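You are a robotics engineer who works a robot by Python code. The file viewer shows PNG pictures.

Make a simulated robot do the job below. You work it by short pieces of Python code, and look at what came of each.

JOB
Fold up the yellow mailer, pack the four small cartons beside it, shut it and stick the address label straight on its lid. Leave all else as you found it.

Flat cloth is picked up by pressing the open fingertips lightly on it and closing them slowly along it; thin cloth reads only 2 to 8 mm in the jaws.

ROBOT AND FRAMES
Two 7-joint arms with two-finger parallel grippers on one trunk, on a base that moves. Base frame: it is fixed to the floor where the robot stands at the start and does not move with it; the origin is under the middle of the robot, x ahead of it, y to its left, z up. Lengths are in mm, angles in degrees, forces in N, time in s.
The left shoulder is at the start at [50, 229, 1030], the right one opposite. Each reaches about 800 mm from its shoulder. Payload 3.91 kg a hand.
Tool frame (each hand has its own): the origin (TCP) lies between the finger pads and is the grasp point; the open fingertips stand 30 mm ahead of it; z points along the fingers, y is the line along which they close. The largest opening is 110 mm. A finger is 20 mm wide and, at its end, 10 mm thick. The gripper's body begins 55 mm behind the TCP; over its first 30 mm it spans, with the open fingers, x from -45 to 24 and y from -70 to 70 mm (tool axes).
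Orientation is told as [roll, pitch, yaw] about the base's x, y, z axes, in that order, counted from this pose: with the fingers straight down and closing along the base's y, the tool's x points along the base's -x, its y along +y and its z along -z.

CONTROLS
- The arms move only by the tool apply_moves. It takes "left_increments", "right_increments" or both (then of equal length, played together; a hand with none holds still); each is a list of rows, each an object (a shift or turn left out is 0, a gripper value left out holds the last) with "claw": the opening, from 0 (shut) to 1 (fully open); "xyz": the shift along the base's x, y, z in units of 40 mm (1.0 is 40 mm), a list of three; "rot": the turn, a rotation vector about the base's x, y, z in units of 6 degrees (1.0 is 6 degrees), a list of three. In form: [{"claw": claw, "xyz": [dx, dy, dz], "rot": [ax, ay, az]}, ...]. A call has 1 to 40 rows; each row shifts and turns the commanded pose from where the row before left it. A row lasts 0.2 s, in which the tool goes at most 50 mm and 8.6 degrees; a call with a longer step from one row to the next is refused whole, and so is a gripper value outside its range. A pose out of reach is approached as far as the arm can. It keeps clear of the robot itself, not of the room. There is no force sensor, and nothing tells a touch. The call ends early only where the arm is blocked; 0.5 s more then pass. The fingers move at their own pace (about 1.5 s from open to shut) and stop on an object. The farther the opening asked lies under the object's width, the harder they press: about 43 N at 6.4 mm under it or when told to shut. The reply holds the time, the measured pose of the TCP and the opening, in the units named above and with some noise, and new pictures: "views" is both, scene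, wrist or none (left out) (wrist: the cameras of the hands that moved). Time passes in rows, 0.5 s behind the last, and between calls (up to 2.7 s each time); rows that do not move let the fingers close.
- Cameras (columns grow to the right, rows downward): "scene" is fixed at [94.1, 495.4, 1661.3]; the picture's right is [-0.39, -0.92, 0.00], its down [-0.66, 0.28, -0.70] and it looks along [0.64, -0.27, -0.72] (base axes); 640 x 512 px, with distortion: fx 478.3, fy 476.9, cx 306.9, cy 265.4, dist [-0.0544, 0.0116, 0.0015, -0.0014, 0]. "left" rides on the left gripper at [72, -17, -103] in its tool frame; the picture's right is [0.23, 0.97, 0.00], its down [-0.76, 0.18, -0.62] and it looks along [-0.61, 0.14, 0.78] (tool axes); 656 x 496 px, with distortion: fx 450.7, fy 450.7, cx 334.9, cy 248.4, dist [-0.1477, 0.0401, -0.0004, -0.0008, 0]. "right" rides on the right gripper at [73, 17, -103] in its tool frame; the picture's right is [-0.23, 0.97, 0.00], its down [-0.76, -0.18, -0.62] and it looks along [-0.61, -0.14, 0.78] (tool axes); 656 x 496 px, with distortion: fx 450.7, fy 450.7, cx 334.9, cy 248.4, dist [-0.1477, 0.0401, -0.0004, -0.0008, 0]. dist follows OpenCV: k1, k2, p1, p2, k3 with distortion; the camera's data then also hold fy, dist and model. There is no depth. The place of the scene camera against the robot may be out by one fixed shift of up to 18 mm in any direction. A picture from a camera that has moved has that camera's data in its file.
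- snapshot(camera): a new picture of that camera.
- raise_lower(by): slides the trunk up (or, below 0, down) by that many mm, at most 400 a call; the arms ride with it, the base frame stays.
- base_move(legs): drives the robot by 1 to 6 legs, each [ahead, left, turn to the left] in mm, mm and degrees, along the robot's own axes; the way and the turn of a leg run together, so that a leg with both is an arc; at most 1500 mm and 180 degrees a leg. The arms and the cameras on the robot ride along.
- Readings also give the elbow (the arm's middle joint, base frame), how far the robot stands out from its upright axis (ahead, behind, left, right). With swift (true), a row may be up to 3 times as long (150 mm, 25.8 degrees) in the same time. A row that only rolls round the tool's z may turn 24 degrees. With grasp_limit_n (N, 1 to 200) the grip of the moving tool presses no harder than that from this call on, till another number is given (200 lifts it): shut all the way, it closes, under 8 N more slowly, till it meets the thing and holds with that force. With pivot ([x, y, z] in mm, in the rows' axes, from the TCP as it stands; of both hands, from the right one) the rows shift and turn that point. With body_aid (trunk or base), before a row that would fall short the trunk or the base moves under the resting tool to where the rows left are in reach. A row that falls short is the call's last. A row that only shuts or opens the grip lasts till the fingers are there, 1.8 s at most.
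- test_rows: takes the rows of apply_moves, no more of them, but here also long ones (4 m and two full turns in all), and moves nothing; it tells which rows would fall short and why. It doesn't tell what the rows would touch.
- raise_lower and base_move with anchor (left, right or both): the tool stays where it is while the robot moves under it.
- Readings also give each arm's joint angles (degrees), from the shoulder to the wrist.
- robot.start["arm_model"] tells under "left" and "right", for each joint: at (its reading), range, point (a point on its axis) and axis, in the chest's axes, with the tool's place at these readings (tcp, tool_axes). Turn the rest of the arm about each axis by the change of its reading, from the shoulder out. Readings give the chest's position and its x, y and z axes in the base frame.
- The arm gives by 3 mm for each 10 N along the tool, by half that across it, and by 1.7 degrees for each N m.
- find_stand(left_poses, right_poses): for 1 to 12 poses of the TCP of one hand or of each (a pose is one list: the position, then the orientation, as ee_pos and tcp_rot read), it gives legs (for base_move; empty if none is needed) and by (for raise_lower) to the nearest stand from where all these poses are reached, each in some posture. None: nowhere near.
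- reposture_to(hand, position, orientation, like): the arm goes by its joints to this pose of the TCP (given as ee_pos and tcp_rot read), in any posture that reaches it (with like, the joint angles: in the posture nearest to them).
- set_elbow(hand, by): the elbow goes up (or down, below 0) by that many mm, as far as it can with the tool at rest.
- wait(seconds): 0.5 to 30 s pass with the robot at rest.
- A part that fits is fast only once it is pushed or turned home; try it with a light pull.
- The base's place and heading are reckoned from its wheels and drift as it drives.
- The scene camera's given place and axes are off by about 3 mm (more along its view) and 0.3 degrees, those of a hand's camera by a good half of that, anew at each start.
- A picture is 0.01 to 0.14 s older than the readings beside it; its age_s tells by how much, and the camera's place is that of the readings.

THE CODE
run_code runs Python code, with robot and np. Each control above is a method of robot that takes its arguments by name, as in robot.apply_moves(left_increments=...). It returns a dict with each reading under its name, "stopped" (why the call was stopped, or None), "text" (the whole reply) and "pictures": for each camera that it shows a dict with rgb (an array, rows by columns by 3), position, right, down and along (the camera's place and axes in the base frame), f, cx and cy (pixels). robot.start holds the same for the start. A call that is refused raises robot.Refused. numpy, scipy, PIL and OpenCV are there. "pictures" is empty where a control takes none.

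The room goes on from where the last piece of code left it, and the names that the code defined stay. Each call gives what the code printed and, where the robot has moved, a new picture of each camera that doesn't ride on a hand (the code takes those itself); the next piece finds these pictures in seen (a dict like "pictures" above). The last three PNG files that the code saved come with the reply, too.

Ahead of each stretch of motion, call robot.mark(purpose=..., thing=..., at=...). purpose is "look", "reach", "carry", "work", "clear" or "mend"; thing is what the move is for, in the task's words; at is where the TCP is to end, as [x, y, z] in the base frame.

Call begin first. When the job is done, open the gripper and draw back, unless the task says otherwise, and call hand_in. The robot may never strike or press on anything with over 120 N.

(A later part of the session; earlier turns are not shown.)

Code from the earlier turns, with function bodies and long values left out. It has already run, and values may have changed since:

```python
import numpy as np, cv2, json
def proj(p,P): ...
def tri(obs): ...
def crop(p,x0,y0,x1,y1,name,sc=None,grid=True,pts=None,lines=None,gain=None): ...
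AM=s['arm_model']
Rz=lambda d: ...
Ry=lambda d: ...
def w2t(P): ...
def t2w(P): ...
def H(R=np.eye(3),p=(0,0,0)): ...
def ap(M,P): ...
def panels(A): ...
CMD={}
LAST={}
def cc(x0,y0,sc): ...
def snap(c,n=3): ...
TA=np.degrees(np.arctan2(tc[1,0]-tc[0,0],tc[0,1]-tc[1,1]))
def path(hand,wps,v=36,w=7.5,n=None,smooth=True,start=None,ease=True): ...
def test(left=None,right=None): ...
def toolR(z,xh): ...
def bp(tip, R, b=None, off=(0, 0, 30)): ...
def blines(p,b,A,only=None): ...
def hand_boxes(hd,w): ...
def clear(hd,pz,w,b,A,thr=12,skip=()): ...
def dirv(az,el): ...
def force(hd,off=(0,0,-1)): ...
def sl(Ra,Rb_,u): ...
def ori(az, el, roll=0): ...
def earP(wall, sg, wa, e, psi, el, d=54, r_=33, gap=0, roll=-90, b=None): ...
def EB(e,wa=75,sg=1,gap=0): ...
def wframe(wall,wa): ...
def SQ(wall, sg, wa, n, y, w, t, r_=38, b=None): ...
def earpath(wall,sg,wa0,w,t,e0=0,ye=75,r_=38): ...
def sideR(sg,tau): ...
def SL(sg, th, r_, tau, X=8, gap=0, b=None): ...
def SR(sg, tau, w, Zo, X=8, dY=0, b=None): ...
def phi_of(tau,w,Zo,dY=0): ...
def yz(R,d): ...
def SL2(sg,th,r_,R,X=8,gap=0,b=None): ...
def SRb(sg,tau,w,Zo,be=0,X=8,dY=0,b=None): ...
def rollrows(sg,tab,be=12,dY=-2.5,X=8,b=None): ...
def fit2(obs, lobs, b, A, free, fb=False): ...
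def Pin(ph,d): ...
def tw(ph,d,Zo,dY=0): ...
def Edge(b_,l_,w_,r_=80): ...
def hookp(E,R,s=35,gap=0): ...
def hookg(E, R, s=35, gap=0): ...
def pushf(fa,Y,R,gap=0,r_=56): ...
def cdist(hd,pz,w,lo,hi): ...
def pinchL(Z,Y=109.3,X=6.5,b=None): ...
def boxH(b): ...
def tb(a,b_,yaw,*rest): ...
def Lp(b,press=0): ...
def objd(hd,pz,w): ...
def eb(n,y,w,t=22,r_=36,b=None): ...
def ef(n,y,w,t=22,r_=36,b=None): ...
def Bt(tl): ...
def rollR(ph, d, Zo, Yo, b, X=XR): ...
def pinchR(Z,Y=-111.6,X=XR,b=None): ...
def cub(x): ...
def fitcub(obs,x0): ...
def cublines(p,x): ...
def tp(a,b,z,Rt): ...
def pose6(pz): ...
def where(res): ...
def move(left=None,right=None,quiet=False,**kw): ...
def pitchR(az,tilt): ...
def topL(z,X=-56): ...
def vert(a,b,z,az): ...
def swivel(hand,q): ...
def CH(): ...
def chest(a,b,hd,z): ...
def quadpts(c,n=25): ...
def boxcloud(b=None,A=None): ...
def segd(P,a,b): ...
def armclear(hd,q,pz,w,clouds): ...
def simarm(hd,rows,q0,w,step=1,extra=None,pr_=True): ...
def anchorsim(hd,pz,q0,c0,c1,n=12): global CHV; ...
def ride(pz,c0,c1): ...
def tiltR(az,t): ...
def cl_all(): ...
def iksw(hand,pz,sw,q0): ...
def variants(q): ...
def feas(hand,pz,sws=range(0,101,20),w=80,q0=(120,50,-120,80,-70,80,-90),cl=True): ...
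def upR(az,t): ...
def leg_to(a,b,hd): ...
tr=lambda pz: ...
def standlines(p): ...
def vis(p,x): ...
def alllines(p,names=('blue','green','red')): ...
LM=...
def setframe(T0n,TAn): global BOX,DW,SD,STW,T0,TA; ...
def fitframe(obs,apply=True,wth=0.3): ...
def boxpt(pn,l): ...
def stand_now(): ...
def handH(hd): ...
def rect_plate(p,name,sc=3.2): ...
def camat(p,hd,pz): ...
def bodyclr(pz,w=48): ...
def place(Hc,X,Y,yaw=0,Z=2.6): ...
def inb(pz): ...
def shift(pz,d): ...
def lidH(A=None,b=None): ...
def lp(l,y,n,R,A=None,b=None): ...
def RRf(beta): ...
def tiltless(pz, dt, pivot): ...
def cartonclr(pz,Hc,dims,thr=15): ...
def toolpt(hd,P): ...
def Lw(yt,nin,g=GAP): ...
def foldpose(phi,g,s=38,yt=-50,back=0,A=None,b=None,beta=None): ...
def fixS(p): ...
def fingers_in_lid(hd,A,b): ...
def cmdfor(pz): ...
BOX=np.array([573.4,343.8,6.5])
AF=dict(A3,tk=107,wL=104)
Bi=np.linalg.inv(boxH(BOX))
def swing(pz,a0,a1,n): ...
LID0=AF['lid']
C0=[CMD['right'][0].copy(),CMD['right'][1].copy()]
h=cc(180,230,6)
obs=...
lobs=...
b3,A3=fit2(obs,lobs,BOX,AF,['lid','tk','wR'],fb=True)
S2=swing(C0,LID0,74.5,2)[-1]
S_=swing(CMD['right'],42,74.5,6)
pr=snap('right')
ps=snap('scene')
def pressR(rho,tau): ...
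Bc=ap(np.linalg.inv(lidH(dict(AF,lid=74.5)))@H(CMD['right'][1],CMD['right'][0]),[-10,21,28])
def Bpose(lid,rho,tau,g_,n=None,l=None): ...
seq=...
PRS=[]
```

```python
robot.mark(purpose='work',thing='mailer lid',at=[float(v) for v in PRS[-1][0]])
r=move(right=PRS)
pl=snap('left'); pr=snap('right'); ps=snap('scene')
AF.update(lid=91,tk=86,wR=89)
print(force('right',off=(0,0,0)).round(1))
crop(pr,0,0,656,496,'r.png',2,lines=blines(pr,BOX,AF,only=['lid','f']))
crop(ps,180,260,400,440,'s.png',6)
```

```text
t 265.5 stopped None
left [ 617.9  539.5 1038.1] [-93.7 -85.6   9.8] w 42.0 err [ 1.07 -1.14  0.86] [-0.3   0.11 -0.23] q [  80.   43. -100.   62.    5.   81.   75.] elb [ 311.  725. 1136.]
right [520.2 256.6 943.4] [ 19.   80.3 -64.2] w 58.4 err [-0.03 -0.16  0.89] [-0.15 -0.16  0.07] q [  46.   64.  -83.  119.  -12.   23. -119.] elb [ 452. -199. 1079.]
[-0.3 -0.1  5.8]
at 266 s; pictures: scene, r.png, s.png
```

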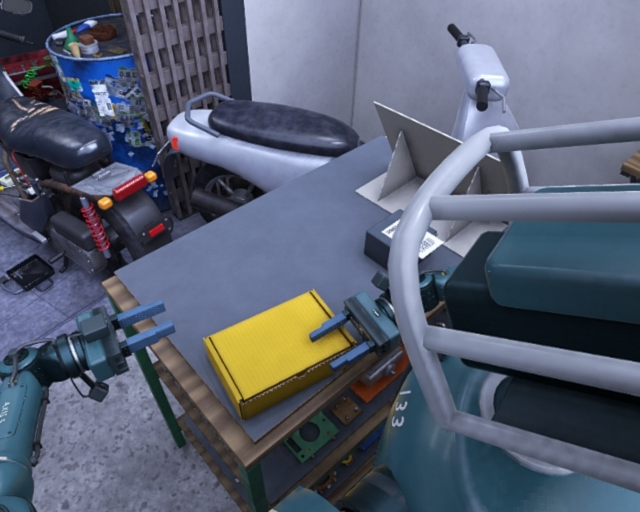

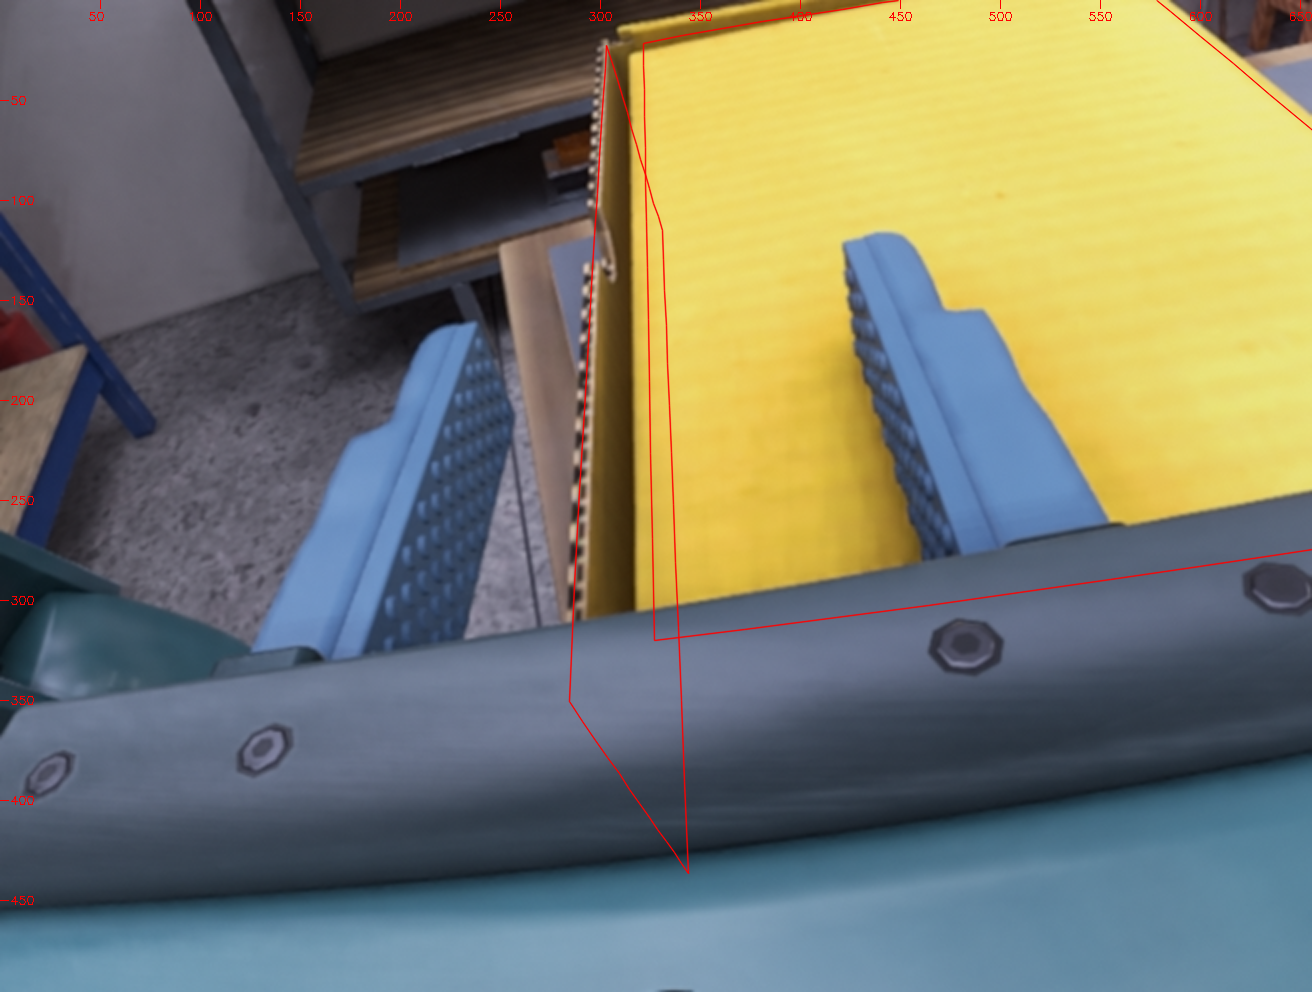

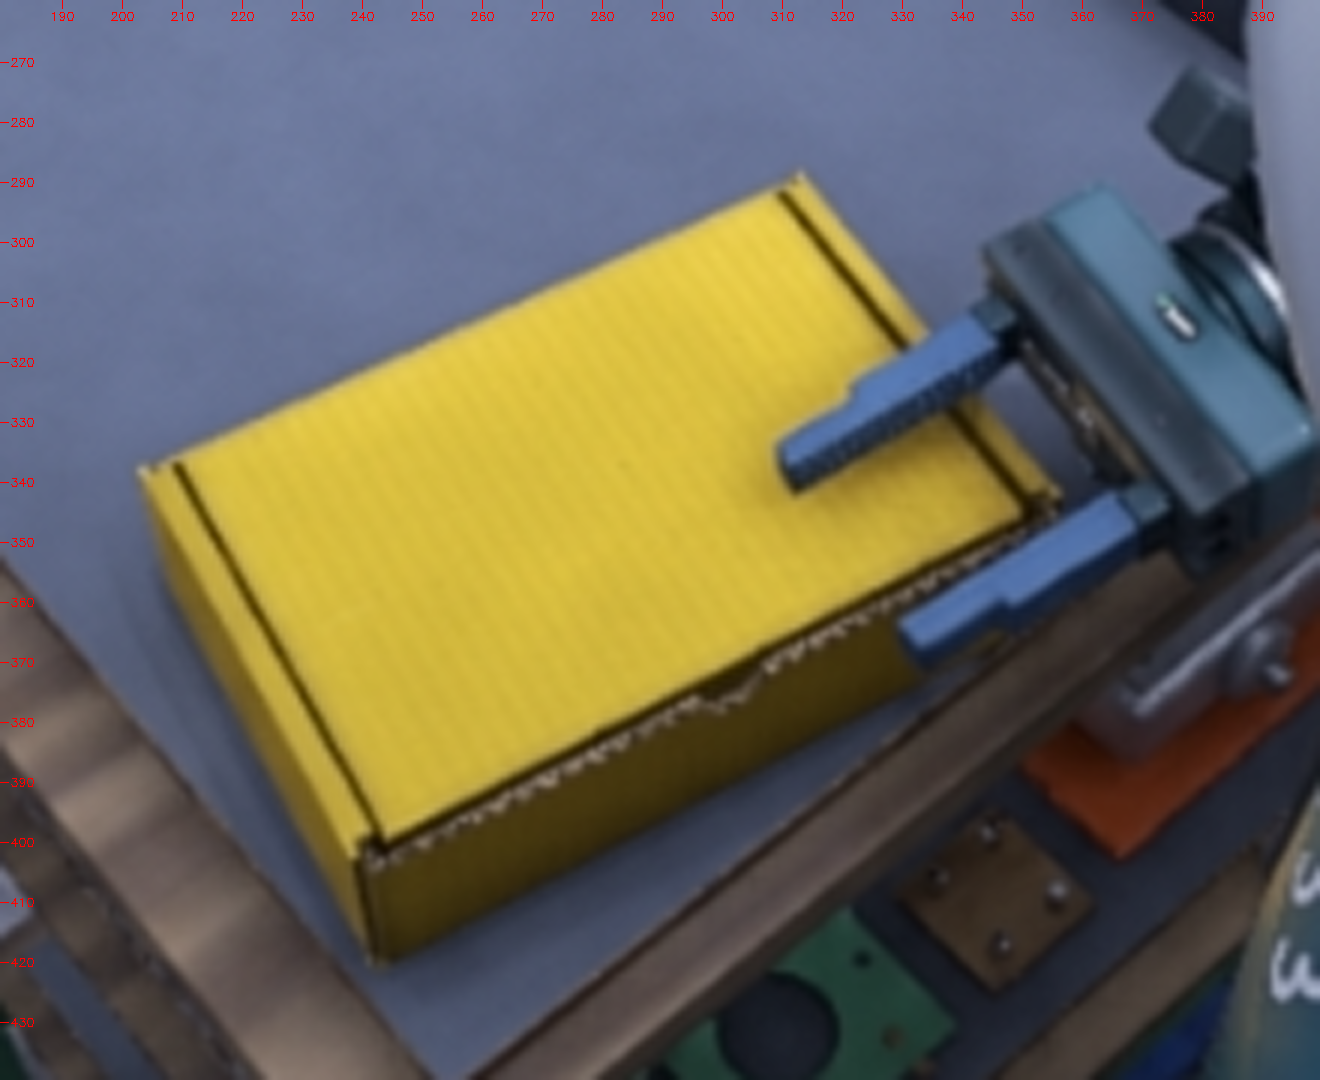

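```python
p=snap('scene')
from PIL import Image
Image.fromarray(p['rgb']).resize((1280,1024),Image.LANCZOS).save('s.png')
```

```text
at 266 s; pictures: s.png
```

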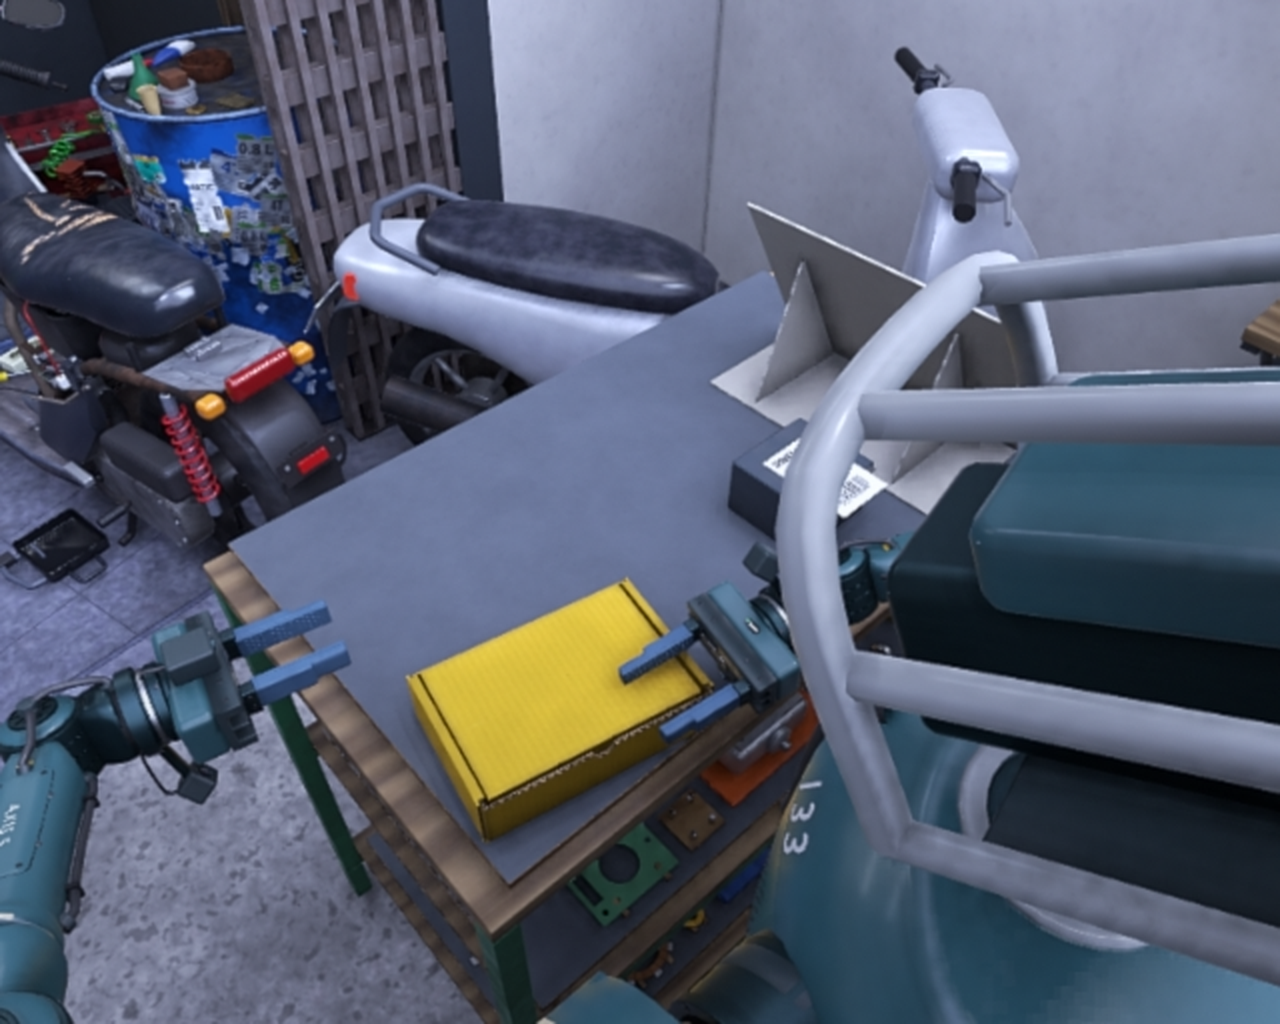

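```python
print(stand_now(), TA, LAST.keys())
print(AM['right']['range'])
qR=np.array(LAST['right joints'] if 'right joints' in LAST else [46,64,-83,119,-12,23,-119],float); print(qR)
for az in (0,20,35):
  for roll in (0,180):
    pk=tp(73,-532,71.5,ori(az,0,roll))
    pl=bp([-39,-20,83],Ry(6.5)@ori(az,0,roll))
    print('az',az,'roll',roll,'PICK'); feas('right',pk,range(20,121,25),w=30,q0=qR,cl=False)
    print('   PLACE'); feas('right',pl,range(20,121,25),w=30,q0=qR,cl=False)
```

```text
[np.float64(-339.39036330038124), np.float64(-111.43114535652808), np.float64(-0.9881754402447385), np.float64(1179.9)] 17.433329542641797 dict_keys(['stopped', 'text', 't', 'left_ee_pos', 'left_tcp_rot', 'left_width', 'left_joint angles', 'left_elbow', 'right_ee_pos', 'right_tcp_rot', 'right_width', 'right_joint angles', 'right_elbow', "right joints allow a turn about the tool's z of", 'trunk travel left (down, up)', 'robot x, y, heading', 'stands out', 'chest position', 'chest axes', 'pictures'])
[[-66.0, 170.0], [-23.0, 147.0], [-147.0, 147.0], [2.0, 144.0], [-164.0, 164.0], [-115.0, 115.0], [-172.0, 172.0]]
[  46.   64.  -83.  119.  -12.   23. -119.]
az 0 roll 0 PICK
  sw 20 d 344  [-64, 114, -10, 119, 116, 85, -112] m2 [-64, 114, -10, 119, -64, -85, 68] m2 
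  sw 45 d 344  [-34, 93, -26, 119, 106, 65, -120] m25 [-34, 93, -26, 119, -74, -65, 60] m25 [146, 87, 154, 119, 106, 65, -120] m-6 [146, 87, 154, 119, -74, -65, 60] m-6 
  sw 70 d 344  [-56, 71, 10, 119, 97, 43, -126] m9 [-56, 71, 10, 119, -83, -43, 54] m9 
  sw 95 d 344  [-47, 51, 15, 119, 85, 21, -126] m18 [-47, 51, 15, 119, -95, -21, 54] m18 
  sw 120 d 344  [-38, 31, 22, 119, -16, 4, -37] m25 [-38, 31, 22, 119, 164, -4, 143] m0 
   PLACE
  sw 20 d 341  
  sw 45 d 341  [100, -25, -142, 120, -136, 120, -102] m-4 [100, -25, -142, 120, 44, -120, 78] m-4 
  sw 70 d 341  
  sw 95 d 341  
  sw 120 d 341  [48, 12, -104, 120, 139, 122, -179] m-7 [48, 12, -104, 120, -41, -122, 1] m-7 
az 0 roll 180 PICK
  sw 20 d 344  [-64, 114, -10, 119, 116, 85, 68] m2 [-64, 114, -10, 119, -64, -85, -112] m2 
  sw 45 d 344  [146, 87, 154, 119, 106, 65, 60] m-6 [146, 87, 154, 119, -74, -65, -120] m-6 [-34, 93, -26, 119, 106, 65, 60] m25 [-34, 93, -26, 119, -74, -65, -120] m25 
  sw 70 d 344  [-56, 71, 10, 119, 97, 43, 54] m9 [-56, 71, 10, 119, -83, -43, -126] m9 
  sw 95 d 344  [-47, 51, 15, 119, 85, 21, 54] m18 [-47, 51, 15, 119, -95, -21, -126] m18 
  sw 120 d 344  [-38, 31, 22, 119, -16, 4, 143] m25 [-38, 31, 22, 119, 164, -4, -37] m0 
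   PLACE
  sw 20 d 341  
  sw 45 d 341  [100, -25, -142, 120, 44, -120, -102] m-5 [100, -25, -142, 120, -136, 120, 78] m-5 
  sw 70 d 341  
  sw 95 d 341  
  sw 120 d 341  [48, 12, -104, 120, -41, -122, -179] m-7 [48, 12, -104, 120, 139, 122, 1] m-7 
az 20 roll 0 PICK
  sw 20 d 396  [-53, 110, -19, 107, 89, 74, -94] m12 [-53, 110, -19, 107, -91, -74, 86] m12 
  sw 45 d 396  [33, 94, -89, 107, 73, 54, -91] m37 [33, 94, -89, 107, -107, -54, 89] m37 
  sw 70 d 396  [-59, 71, 19, 107, 49, 36, -77] m6 [-59, 71, 19, 107, -131, -36, 103] m6 
  sw 95 d 396  [-45, 52, 22, 107, 4, 27, -42] m20 
  sw 120 d 396  [147, 146, -151, 107, -44, 34, -4] m-3 [147, 146, -151, 107, 136, -34, 176] m-3 [-33, 34, 29, 107, -44, 34, -4] m32 [-33, 34, 29, 107, 136, -34, 176] m-3 
   PLACE
  sw 20 d 294  
  sw 45 d 294  [97, -13, -149, 130, -169, 120, -111] m-5 [97, -13, -149, 130, 11, -120, 69] m-5 
  sw 70 d 294  [84, 5, -138, 130, 167, 120, -138] m-4 [84, 5, -138, 130, -13, -120, 42] m-4 
  sw 95 d 294  [66, 19, -123, 130, 147, 111, -161] m4 [66, 19, -123, 130, -33, -111, 19] m4 
  sw 120 d 294  [44, 28, -103, 130, 133, 96, -179] m-7 [44, 28, -103, 130, -47, -96, 1] m13 
az 20 roll 180 PICK
  sw 20 d 396  [-53, 110, -19, 107, 89, 74, 86] m12 [-53, 110, -19, 107, -91, -74, -94] m12 
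  sw 45 d 396  [33, 94, -89, 107, 73, 54, 89] m37 [33, 94, -89, 107, -107, -54, -91] m37 
  sw 70 d 396  [-59, 71, 19, 107, 49, 36, 103] m6 [-59, 71, 19, 107, -131, -36, -77] m6 
  sw 95 d 396  [-45, 52, 22, 107, 4, 27, 138] m20 
  sw 120 d 396  [147, 146, -151, 107, -44, 34, 176] m-3 [147, 146, -151, 107, 136, -34, -4] m-3 [-33, 34, 29, 107, -44, 34, 176] m-3 [-33, 34, 29, 107, 136, -34, -4] m27 
   PLACE
  sw 20 d 294  
  sw 45 d 294  [97, -13, -149, 130, 11, -120, -111] m-5 [97, -13, -149, 130, -169, 120, 69] m-5 
  sw 70 d 294  [84, 5, -138, 130, -13, -120, -138] m-4 [84, 5, -138, 130, 167, 120, 42] m-4 
  sw 95 d 294  [66, 19, -123, 130, -33, -111, -161] m4 [66, 19, -123, 130, 147, 111, 19] m4 
  sw 120 d 294  [44, 28, -103, 130, -47, -96, -179] m-7 [44, 28, -103, 130, 133, 96, 1] m13 
az 35 roll 0 PICK
  sw 20 d 442  [-57, 110, -14, 95, 72, 76, -79] m8 [-57, 110, -14, 95, -108, -76, 101] m8 
  sw 45 d 442  [-13, 92, -41, 95, 51, 60, -70] m49 [-13, 92, -41, 95, -129, -60, 110] m35 [167, 88, 139, 95, 51, 60, -70] m3 [167, 88, 139, 95, -129, -60, 110] m3 
  sw 70 d 442  [-50, 74, 13, 95, 24, 48, -51] m16 [-50, 74, 13, 95, -156, -48, 129] m7 
  sw 95 d 442  [-38, 57, 20, 95, -11, 46, -26] m28 [-38, 57, 20, 95, 169, -46, 154] m-5 
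  sw 120 d 442  [-27, 40, 29, 95, -41, 54, -4] m39 [-27, 40, 29, 95, 139, -54, 176] m-3 [153, 140, -151, 95, -41, 54, -4] m-4 [153, 140, -151, 95, 139, -54, 176] m-4 
   PLACE
  sw 20 d 278  
  sw 45 d 278  [95, 2, -153, 133, 159, 110, -125] m-6 [95, 2, -153, 133, -21, -110, 55] m-6 
  sw 70 d 278  [82, 21, -140, 133, 144, 99, -146] m7 [82, 21, -140, 133, -36, -99, 34] m7 
  sw 95 d 278  [62, 36, -120, 133, 135, 84, -163] m8 [62, 36, -120, 133, -45, -84, 17] m10 
  sw 120 d 278  [34, 42, -91, 133, 130, 66, -180] m-7 [34, 42, -91, 133, -50, -66, 0] m10 
az 35 roll 180 PICK
  sw 20 d 442  [-57, 110, -14, 95, 72, 76, 101] m8 [-57, 110, -14, 95, -108, -76, -79] m8 
  sw 45 d 442  [167, 88, 139, 95, 51, 60, 110] m3 [167, 88, 139, 95, -129, -60, -70] m3 [-13, 92, -41, 95, 51, 60, 110] m49 [-13, 92, -41, 95, -129, -60, -70] m35 
  sw 70 d 442  [-50, 74, 13, 95, 24, 48, 129] m16 [-50, 74, 13, 95, -156, -48, -51] m7 
  sw 95 d 442  [-38, 57, 20, 95, -11, 46, 154] m18 [-38, 57, 20, 95, 169, -46, -26] m-5 
  sw 120 d 442  [153, 140, -151, 95, -41, 54, 176] m-4 [153, 140, -151, 95, 139, -54, -4] m-4 [-27, 40, 29, 95, -41, 54, 176] m-3 [-27, 40, 29, 95, 139, -54, -4] m25 
   PLACE
  sw 20 d 278  
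  sw 45 d 278  [95, 2, -153, 133, -21, -110, -125] m-6 [95, 2, -153, 133, 159, 110, 55] m-6 
  sw 70 d 278  [82, 21, -140, 133, -36, -99, -146] m7 [82, 21, -140, 133, 144, 99, 34] m7 
  sw 95 d 278  [62, 36, -120, 133, -45, -84, -163] m8 [62, 36, -120, 133, 135, 84, 17] m10 
  sw 120 d 278  [34, 42, -91, 133, -50, -66, -180] m-7 [34, 42, -91, 133, 130, 66, 0] m10
at 266 s; pictures: none, as the robot has not moved
```

```python
qR=np.array(LAST['right_joint angles'],float); print(qR, LAST['right_elbow'], w2t(LAST['right_elbow']))
for az in (35,42,48):
    c=CMD['right']
    up=shift(c,[0,0,25])
    Rp=ori(az,0,0); d=dirv(az,0)
    pre=tp(73-70*d[0],-535-70*d[1],71.5,Rp); pk=tp(73,-535,71.5,Rp)
    mid=tp(10,-330,130,sl(Rz(-TA)@c[1],Rp,0.6))
    mid2=tp(0,-480,100,sl(Rz(-TA)@c[1],Rp,0.95))
    lift=tp(60,-530,110,Rp)
    Rpl=Ry(6.5)@Rp
    ov=bp([-45,-60,115],Rpl); pl=bp([-39,-23,83],Rpl)
    rows=path('right',[up,mid,mid2,pre])
    rows+=path('right',[pk],start=rows[-1])
    rows+=path('right',[lift,ov,pl],start=rows[-1])
    print('AZ',az); r=test(right=rows)
    simarm('right',rows,qR,30,step=4)
```

```text
[  46.4   64.3  -82.7  118.9  -11.8   22.7 -119.3] [452.5, -199.0, 1078.7] [-187.19 -614.75  216.7 ]
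AZ 35
34 rows: right hand would fall short: row 30 (row 30: joint 4 at its end (1 is at the shoulder); short by 23.0 mm and 1.0 degrees; another posture of the arm reaches the last pose; with body_aid the robot looks for a place from which the rows are in reach)
0 [  20. -171.   95.] [  50.   66.  -83.  121.  -12.   22. -116.] 0.0 sw 88 d 333 {'stand': (141, 'elb'), 'disp': (57, 'wrist'), 'box': (14, 'tip-')}
4 [  18. -216.  122.] [  31.   74.  -69.  125.   16.   26. -122.] 0.0 sw 84 d 317 {'stand': (181, 'wrist'), 'disp': (74, 'wr'), 'box': (32, 'fin+')}
8 [  11. -314.  130.] [  21.   89.  -70.  125.   42.   44. -120.] 0.0 sw 62 d 318 {'stand': (153, 'wr'), 'disp': (67, 'body'), 'box': (81, 'tip+')}
12 [   2. -427.  114.] [  16.  100.  -76.  118.   53.   60. -100.] 0.0 sw 39 d 346 {'stand': (108, 'cam'), 'disp': (54, 'tip+'), 'box': (182, 'tip+')}
16 [  12. -560.   76.] [ 14.  98. -77.  95.  52.  71. -72.] 0.0 sw 32 d 440 {'stand': (60, 'cam'), 'disp': (39, 'tip+'), 'box': (306, 'tip+')}
20 [  68. -533.   90.] [ 19.  95. -71.  98.  51.  59. -68.] 0.0 sw 45 d 431 {'stand': (35, 'body'), 'disp': (-1, 'tip+'), 'box': (269, 'tip+')}
24 [  26. -423.  115.] [ 20. 102. -77. 128.  73.  49. -99.] 0.0 sw 44 d 304 {'stand': (106, 'cam'), 'disp': (46, 'tip+'), 'box': (170, 'tip+')}
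28 [  21. -286.  115.] [  18.   79.  -75.  142.  107.   46. -149.] 7.4 sw 75 d 236 {'stand': (218, 'elb'), 'disp': (106, 'cam'), 'box': (40, 'tip+')}
29 [  23. -251.  115.] [  13.   69.  -70.  142.  114.   47. -162.] 11.6 sw 94 d 236 {'stand': (217, 'elb'), 'disp': (123, 'cam'), 'box': (21, 'tip+')}
30 [  27. -217.  115.] [  32.   61.  -89.  142.  122.   58. -170.] 10.4 sw 102 d 236 {'stand': (175, 'elb'), 'disp': (146, 'cam'), 'box': (17, 'fin+')}
31 [  35. -184.  115.] [  54.   49. -110.  142.  131.   75. -170.] 2.6 sw 99 d 236 {'stand': (118, 'elb'), 'disp': (140, 'elb'), 'box': (16, 'fin+')}
32 [  44. -158.   95.] [  53.   42. -110.  137.  132.   77. -170.] 0.0 sw 102 d 262 {'stand': (129, 'elb'), 'disp': (116, 'elb'), 'box': (-3, 'fin+')}
33 [  48. -148.   83.] [  53.   40. -110.  134.  132.   77. -169.] 0.0 sw 103 d 276 {'stand': (137, 'elb'), 'disp': (109, 'elb'), 'box': (-7, 'fin+')}
min {'stand': (21, 'body', 19), 'disp': (-1, 'tip+', 20), 'box': (-7, 'fin+', 33)} maxerr 11.6
AZ 42
34 rows: every row is in reach
0 [  20. -171.   95.] [  50.   66.  -83.  121.  -12.   22. -116.] 0.0 sw 88 d 333 {'stand': (141, 'elb'), 'disp': (57, 'wrist'), 'box': (14, 'tip-')}
4 [  18. -218.  122.] [  36.   75.  -73.  124.   13.   27. -117.] 0.0 sw 83 d 319 {'stand': (177, 'wrist'), 'disp': (69, 'wr'), 'box': (32, 'tip+')}
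8 [  11. -317.  130.] [  28.   90.  -74.  123.   35.   44. -111.] 0.0 sw 62 d 326 {'stand': (143, 'wr'), 'disp': (60, 'body'), 'box': (84, 'tip+')}
12 [   1. -434.  112.] [ 23. 100. -80. 114.  44.  60. -89.] 0.0 sw 42 d 365 {'stand': (99, 'cam'), 'disp': (50, 'tip+'), 'box': (189, 'tip+')}
16 [  17. -567.   76.] [ 21.  95. -80.  87.  41.  74. -63.] 0.0 sw 37 d 469 {'stand': (44, 'cam'), 'disp': (34, 'tip+'), 'box': (313, 'tip+')}
20 [  68. -533.   90.] [ 26.  93. -75.  92.  39.  62. -59.] 0.0 sw 49 d 454 {'stand': (28, 'body'), 'disp': (-1, 'tip+'), 'box': (270, 'tip+')}
24 [  26. -423.  115.] [ 27. 101. -81. 123.  59.  48. -85.] 0.0 sw 46 d 325 {'stand': (95, 'cam'), 'disp': (46, 'tip+'), 'box': (170, 'tip+')}
28 [  21. -286.  115.] [  28.   84.  -82.  141.  101.   39. -139.] 0.0 sw 69 d 240 {'stand': (200, 'cam'), 'disp': (87, 'cam'), 'box': (41, 'tip+')}
29 [  23. -251.  115.] [  28.   76.  -82.  142.  111.   41. -152.] 3.4 sw 82 d 236 {'stand': (200, 'elb'), 'disp': (105, 'cam'), 'box': (22, 'tip+')}
30 [  27. -217.  115.] [  27.   66.  -81.  142.  121.   45. -166.] 4.9 sw 96 d 236 {'stand': (188, 'elb'), 'disp': (129, 'cam'), 'box': (17, 'fin+')}
32 [  44. -158.   95.] [  46.   50. -101.  137.  130.   61. -170.] 0.0 sw 103 d 263 {'stand': (138, 'elb'), 'disp': (148, 'elb'), 'box': (-3, 'fin+')}
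33 [  48. -148.   83.] [  46.   47. -101.  134.  129.   61. -169.] 0.0 sw 104 d 277 {'stand': (143, 'elb'), 'disp': (139, 'elb'), 'box': (-7, 'fin+')}
min {'stand': (11, 'body', 19), 'disp': (-1, 'tip+', 20), 'box': (-7, 'fin+', 33)} maxerr 4.9
AZ 48
34 rows: every row is in reach
0 [  20. -171.   95.] [  50.   66.  -83.  121.  -12.   22. -116.] 0.0 sw 88 d 333 {'stand': (141, 'elb'), 'disp': (57, 'wrist'), 'box': (14, 'tip-')}
4 [  17. -219.  123.] [  39.   75.  -75.  124.   11.   28. -113.] 0.0 sw 82 d 322 {'stand': (174, 'wrist'), 'disp': (66, 'wr'), 'box': (32, 'tip+')}
8 [  11. -320.  130.] [  33.   90.  -77.  121.   29.   45. -103.] 0.0 sw 63 d 333 {'stand': (135, 'wr'), 'disp': (54, 'body'), 'box': (86, 'tip+')}
12 [   1. -440.  110.] [ 28.  99. -82. 110.  36.  62. -80.] 0.0 sw 45 d 383 {'stand': (92, 'cam'), 'disp': (48, 'tip+'), 'box': (196, 'tip+')}
16 [  21. -573.   76.] [ 27.  92. -82.  80.  33.  78. -55.] 0.0 sw 41 d 493 {'stand': (27, 'cam'), 'disp': (29, 'tip+'), 'box': (319, 'tip+')}
20 [  68. -533.   90.] [ 32.  90. -78.  86.  31.  66. -52.] 0.0 sw 52 d 473 {'stand': (26, 'body'), 'disp': (-1, 'tip+'), 'box': (271, 'tip+')}
24 [  26. -423.  115.] [ 32. 100. -83. 119.  48.  48. -74.] 0.0 sw 49 d 344 {'stand': (87, 'cam'), 'disp': (45, 'tip+'), 'box': (171, 'tip+')}
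28 [  21. -286.  115.] [  33.   86.  -85.  138.   89.   34. -124.] 0.0 sw 67 d 255 {'stand': (186, 'cam'), 'disp': (71, 'cam'), 'box': (42, 'tip+')}
32 [  44. -158.   95.] [  38.   54.  -90.  136.  128.   46. -170.] 0.0 sw 104 d 267 {'stand': (158, 'elb'), 'disp': (154, 'cam'), 'box': (-3, 'fin+')}
33 [  48. -148.   83.] [  37.   52.  -90.  133.  127.   46. -170.] 0.0 sw 106 d 281 {'stand': (161, 'elb'), 'disp': (159, 'cam'), 'box': (-7, 'fin+')}
min {'stand': (7, 'body', 19), 'disp': (-1, 'tip+', 20), 'box': (-7, 'fin+', 33)} maxerr 0.0
at 266 s; pictures: scene
```

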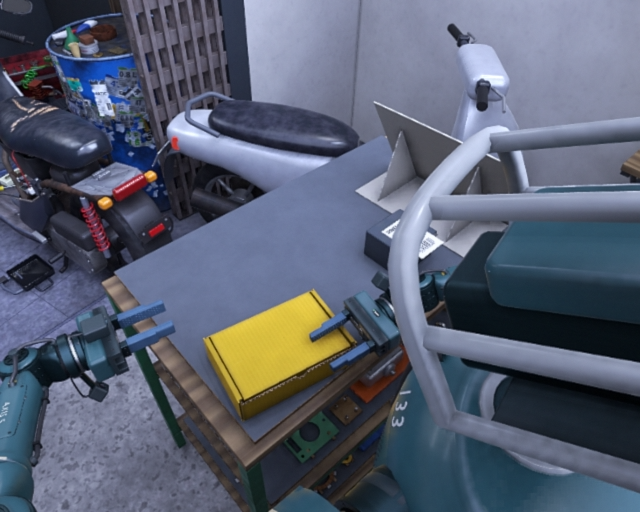

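```python
c=CMD['right']
w1=shift(c,[0,-2,14]); w2=shift(c,[-4,-30,42])
robot.mark(purpose='clear',thing='mailer lid',at=[float(x) for x in w2[0]])
rows=path('right',[w1,w2],v=22)
r=move(right=rows)
p=snap('scene'); pl_=snap('left'); pr_=snap('right')
crop(p,190,270,380,440,'s.png',6,lines=blines(p,BOX,AF,only=['lid']) if 0 else None)
Image.fromarray(pl_['rgb']).save('l.png'); Image.fromarray(pr_['rgb']).save('r.png')
print(list(panels(AF).keys()))
```

```text
t 266.7 stopped None
left [ 618.   539.7 1038. ] [-93.9 -85.6   9.9] w 42.0 err [ 1.17 -0.94  0.76] [-0.31  0.11 -0.33] q [  80.   43. -100.   62.    5.   81.   75.] elb [ 311.  725. 1136.]
right [519.5 225.8 986.1] [ 18.4  80.2 -64.7] w 58.4 err [-0.15 -0.7   1.59] [-0.28 -0.12  0.16] q [  51.   73.  -82.  125.  -12.   26. -114.] elb [ 437. -224. 1113.]
['base', 'f', 'b', 'lid', 'tk', 'efL', 'ebL', 'oL', 'sL', 'iL', 'wL', 'efR', 'ebR', 'oR', 'sR', 'iR', 'wR']
at 267 s; pictures: scene, s.png, l.png, r.png
```

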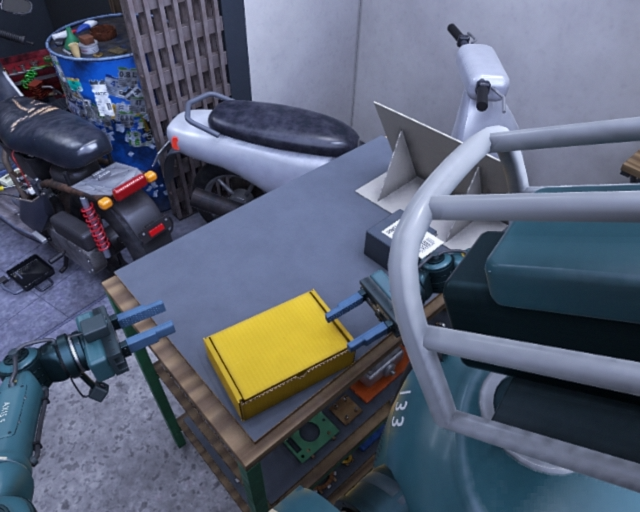

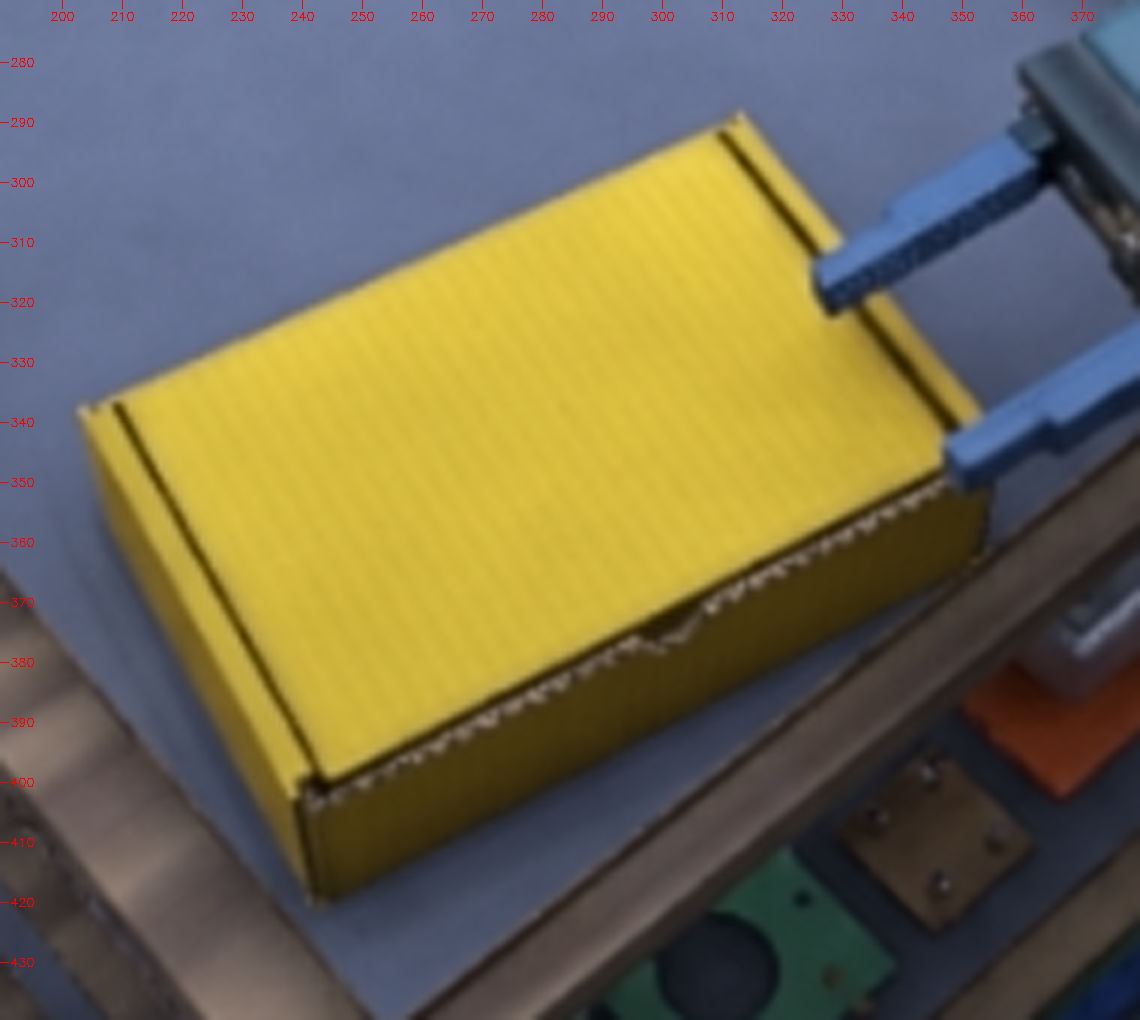

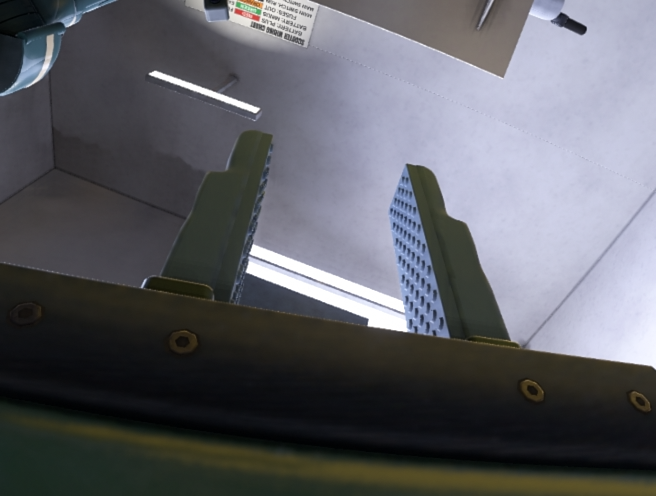

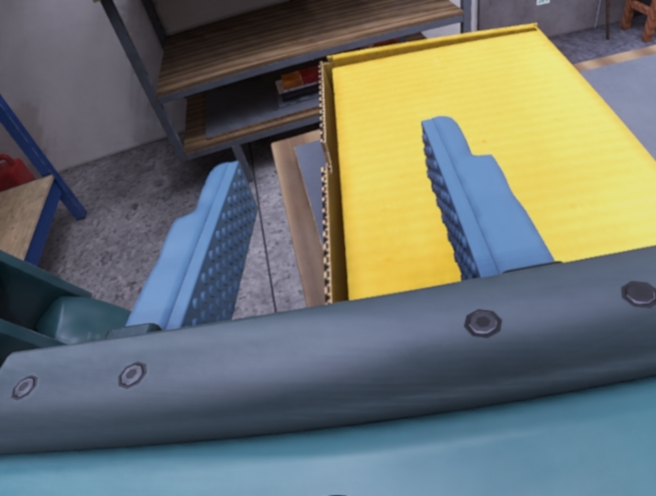

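```python
crop(p,190,270,380,440,'s.png',6,lines=blines(p,BOX,AF,only=['lid','f','sL','sR']))
crop(pr_,290,0,656,320,'r.png',3,lines=blines(pr_,BOX,AF,only=['lid','f','sL','sR']))
crop(pr_,290,0,656,320,'r2.png',3)
print(AF)
M,P=panels(AF)['lid']; print(ap(M,P).round(1))
M,P=panels(AF)['sL']; print(ap(M,P).round(1))
M,P=panels(AF)['f']; print(ap(M,P).round(1))
```

```text
{'f': np.float64(85.87424519197937), 'b': 89, 'lid': 91, 'oL': 90, 'sL': 90, 'iL': 90, 'oR': np.float64(86.1572562445317), 'sR': 90, 'iR': 90, 'efL': 90, 'ebL': 90, 'efR': 90, 'ebR': 90, 'wR': 89, 'tk': 86, 'wL': 104}
[[  75.7 -105.    70.3]
 [  75.7  105.    70.3]
 [ -67.8  105.    70.3]
 [ -67.8 -105.    70.3]]
[[-71.  115.5  69.3]
 [ 71.  115.5  69.3]
 [ 71.  108.5  69.3]
 [-71.  108.5  69.3]]
[[ -74.5 -112.     1.3]
 [ -74.5  112.     1.3]
 [ -79.4  112.    69.1]
 [ -79.4 -112.    69.1]]
at 267 s; pictures: s.png, r.png, r2.png
```

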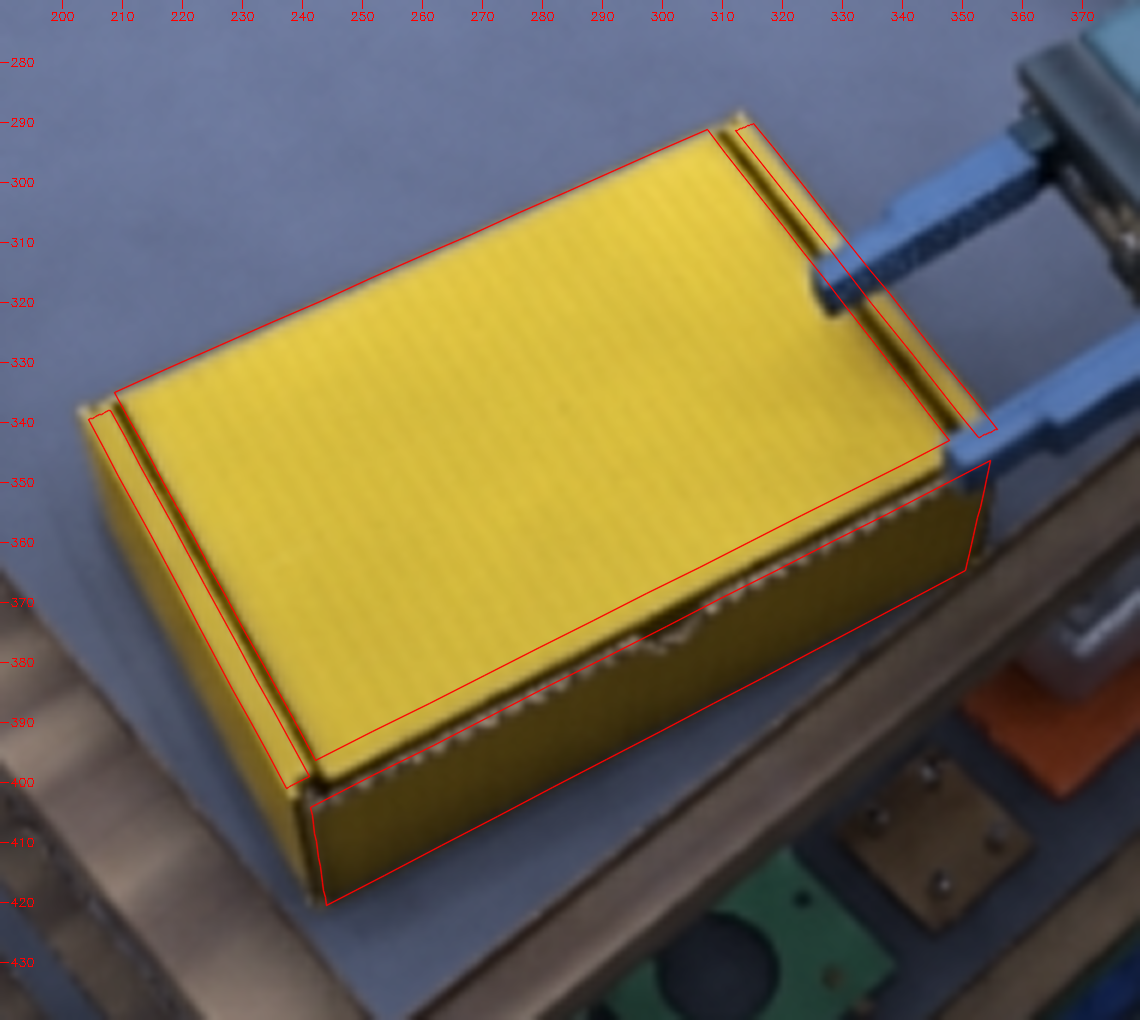

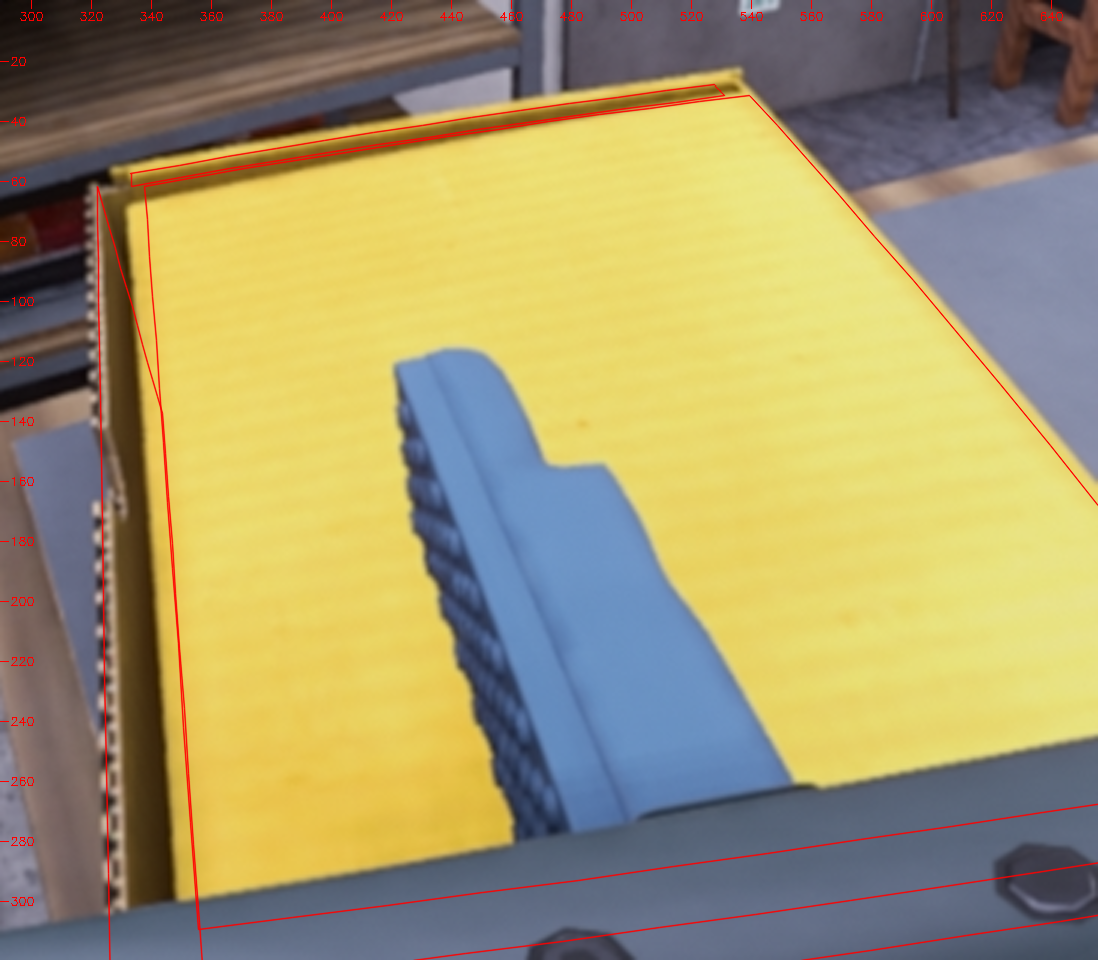

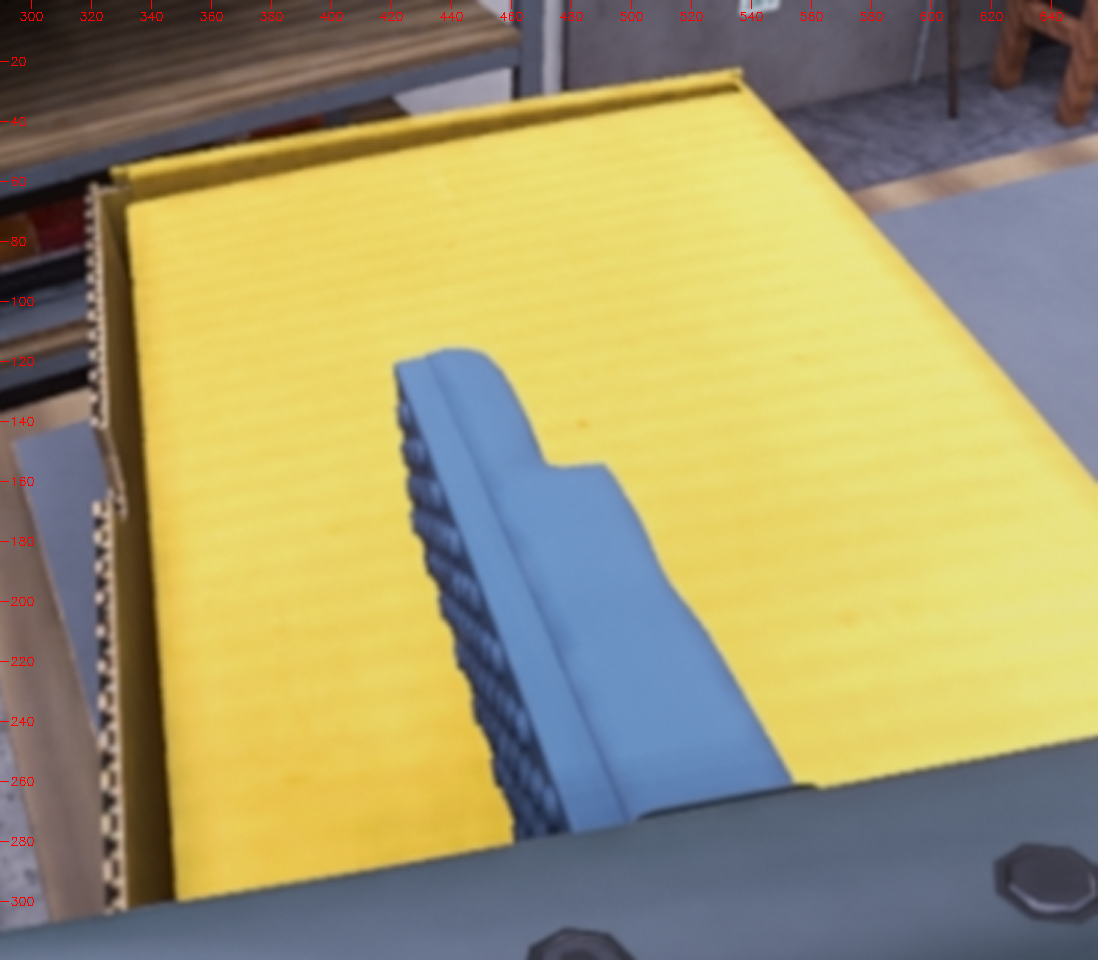

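```python
Bi=np.linalg.inv(boxH(BOX))
cs=cc(190,270,6); cr=cc(290,0,3)
for nm,a_,b_ in [('FL lid',cs(324,782),cr(128,205)),('front wall TL',cs(305,806),cr(92,186)),('back L',cs(118,404),cr(737,88)),('side L back top',cs(80,410),cr(740,70))]:
    o=tri([(p,a_),(pr_,b_)]) if 1 else None
    print(nm,o, ap(Bi,o[0] if isinstance(o,tuple) else o).round(1))
```

```text
FL lid (array([489.33, 440.07, 927.99]), [array([-0.09, -0.1 ]), array([-0.24,  0.2 ])]) [-72.6 105.2  66. ]
front wall TL (array([481.41, 447.06, 931.44]), [array([0.4 , 0.46]), array([ 1.05, -0.9 ])]) [-79.7 113.   69.4]
back L (array([632.78, 456.87, 933.25]), [array([-0.24, -0.66]), array([-1.58,  1.2 ])]) [ 71.8 105.6  71.3]
side L back top (array([636.01, 468.03, 932.68]), [array([-0.28, -0.79]), array([-1.82,  1.39])]) [ 76.3 116.3  70.7]
at 267 s; pictures: none, as the robot has not moved
```

```python
print(LAST['trunk travel left (down, up)'])
rg=np.array(AM['right']['range'])
def best(pz,q0,sws=(40,55,70,85,100),hand='right'):
    rg=np.array(AM[hand]['range']); out=[]
    for sw in sws:
        q,e=iksw(hand,pz,sw*(1 if hand=='right' else -1),q0)
        if e>1: continue
        m=np.minimum(q-rg[:,0],rg[:,1]-q).min(); out.append((int(m),sw,q.round().astype(int).tolist()))
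    return sorted(out,reverse=True)[:2]
for az in (35,42):
  Rp=ori(az,0,0); pk=tp(73,-535,71.5,Rp); pl=bp([-39,-23,83],Ry(6.5)@Rp)
  for st in [(-339,-111,-1,1180),(-339,-111,-1,1260),(-400,-111,-1,1180),(-380,-40,-1,1180),(-420,-40,-1,1180),(-360,-20,-1,1180),(-339,-111,-15,1180),(-339,-111,12,1180)]:
    CHV=chest(*st)
    print(az,st,'pick',best(pk,[20,92,-75,92,40,62,-60])[:1],'place',best(pl,[46,50,-100,130,125,60,-160])[:1])
CHV=None
```

```text
[-401.0, 102.0]
35 (-339, -111, -1, 1180) pick [(27, 40, [-38, 96, -19, 94, 55, 63, -72])] place [(10, 85, [71, 32, -129, 134, 137, 90, -157])]
35 (-339, -111, -1, 1260) pick [(55, 55, [-4, 76, -46, 80, 37, 60, -65])] place [(15, 85, [62, 29, -132, 119, 130, 88, -149])]
35 (-400, -111, -1, 1180) pick [(43, 55, [58, 84, -103, 86, 47, 54, -62])] place [(15, 85, [70, 36, -119, 126, 141, 76, -156])]
35 (-380, -40, -1, 1180) pick [(51, 55, [24, 84, -68, 73, 37, 64, -50])] place [(11, 85, [61, 55, -113, 132, 130, 64, -157])]
35 (-420, -40, -1, 1180) pick [(57, 100, [-3, 62, -5, 66, -12, 58, -21])] place [(17, 70, [81, 47, -130, 126, 135, 68, -145])]
35 (-360, -20, -1, 1180) pick [(-9, 55, [179, 96, 137, 70, 34, 67, -48])] place [(8, 85, [54, 61, -109, 135, 125, 61, -157])]
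35 (-339, -111, -15, 1180) pick [(56, 100, [4, 61, -22, 87, -13, 44, -23])] place [(15, 85, [73, 21, -125, 126, 141, 77, -156])]
35 (-339, -111, 12, 1180) pick [(12, 40, [76, 109, -134, 96, 47, 65, -69])] place [(4, 100, [52, 48, -117, 140, 126, 91, -166])]
42 (-339, -111, -1, 1180) pick [(7, 40, [-59, 97, 2, 88, 48, 68, -64])] place [(10, 85, [68, 40, -125, 134, 131, 75, -157])]
42 (-339, -111, -1, 1260) pick [(52, 70, [-12, 68, -27, 73, 14, 62, -49])] place [(20, 85, [59, 36, -127, 119, 121, 74, -149])]
42 (-400, -111, -1, 1180) pick [(59, 70, [9, 78, -43, 79, 22, 56, -44])] place [(17, 85, [68, 42, -116, 126, 135, 63, -155])]
42 (-380, -40, -1, 1180) pick [(43, 55, [40, 81, -83, 64, 31, 72, -44])] place [(13, 85, [56, 60, -105, 131, 124, 50, -153])]
42 (-420, -40, -1, 1180) pick [(46, 85, [16, 68, -34, 56, 2, 68, -27])] place [(19, 85, [59, 58, -103, 125, 127, 45, -151])]
42 (-360, -20, -1, 1180) pick [(39, 55, [26, 81, -69, 61, 28, 76, -42])] place [(10, 85, [45, 67, -97, 133, 119, 46, -153])]
42 (-339, -111, -15, 1180) pick [(62, 85, [26, 68, -52, 80, 3, 53, -32])] place [(17, 85, [72, 28, -123, 126, 136, 64, -155])]
42 (-339, -111, 12, 1180) pick [(13, 40, [76, 106, -134, 90, 41, 70, -63])] place [(4, 100, [40, 58, -103, 140, 121, 72, -166])]
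at 267 s; pictures: none, as the robot has not moved
```

```python
def handlines(pic,hd,w,keys=('body','tip+','tip-')):
    Mh=handH(hd); L=[]
    for k,(lo,hi) in hand_boxes(hd,w).items():
        if k not in keys: continue
        C=np.array([[x,y,z] for x in (lo[0],hi[0]) for y in (lo[1],hi[1]) for z in (lo[2],hi[2])]); uv=proj(pic,ap(Mh,C))
        for i in range(8):
            for j in range(i+1,8):
                if bin(i^j).count('1')==1: L.append((uv[i],uv[j]))
    return L
p=snap('scene',5)
crop(p,50,280,190,420,'a.png',8,lines=handlines(p,'left',43.7))
LB=t2w([LM[k] for k in ('lb_nr','lb_nl','lb_fl','lb_fr')]); print([LM[k] for k in ('lb_nr','lb_nl','lb_fl','lb_fr')])
uv=proj(p,LB)
crop(p,355,190,475,290,'b.png',10,pts=uv)
```

```text
[array([  56.23, -570.88,   71.5 ]), array([  55.38, -492.82,   71.5 ]), array([ 172.7, -491.9,   71.5]), array([ 174.1, -570.7,   71.5])]
at 267 s; pictures: a.png, b.png
```

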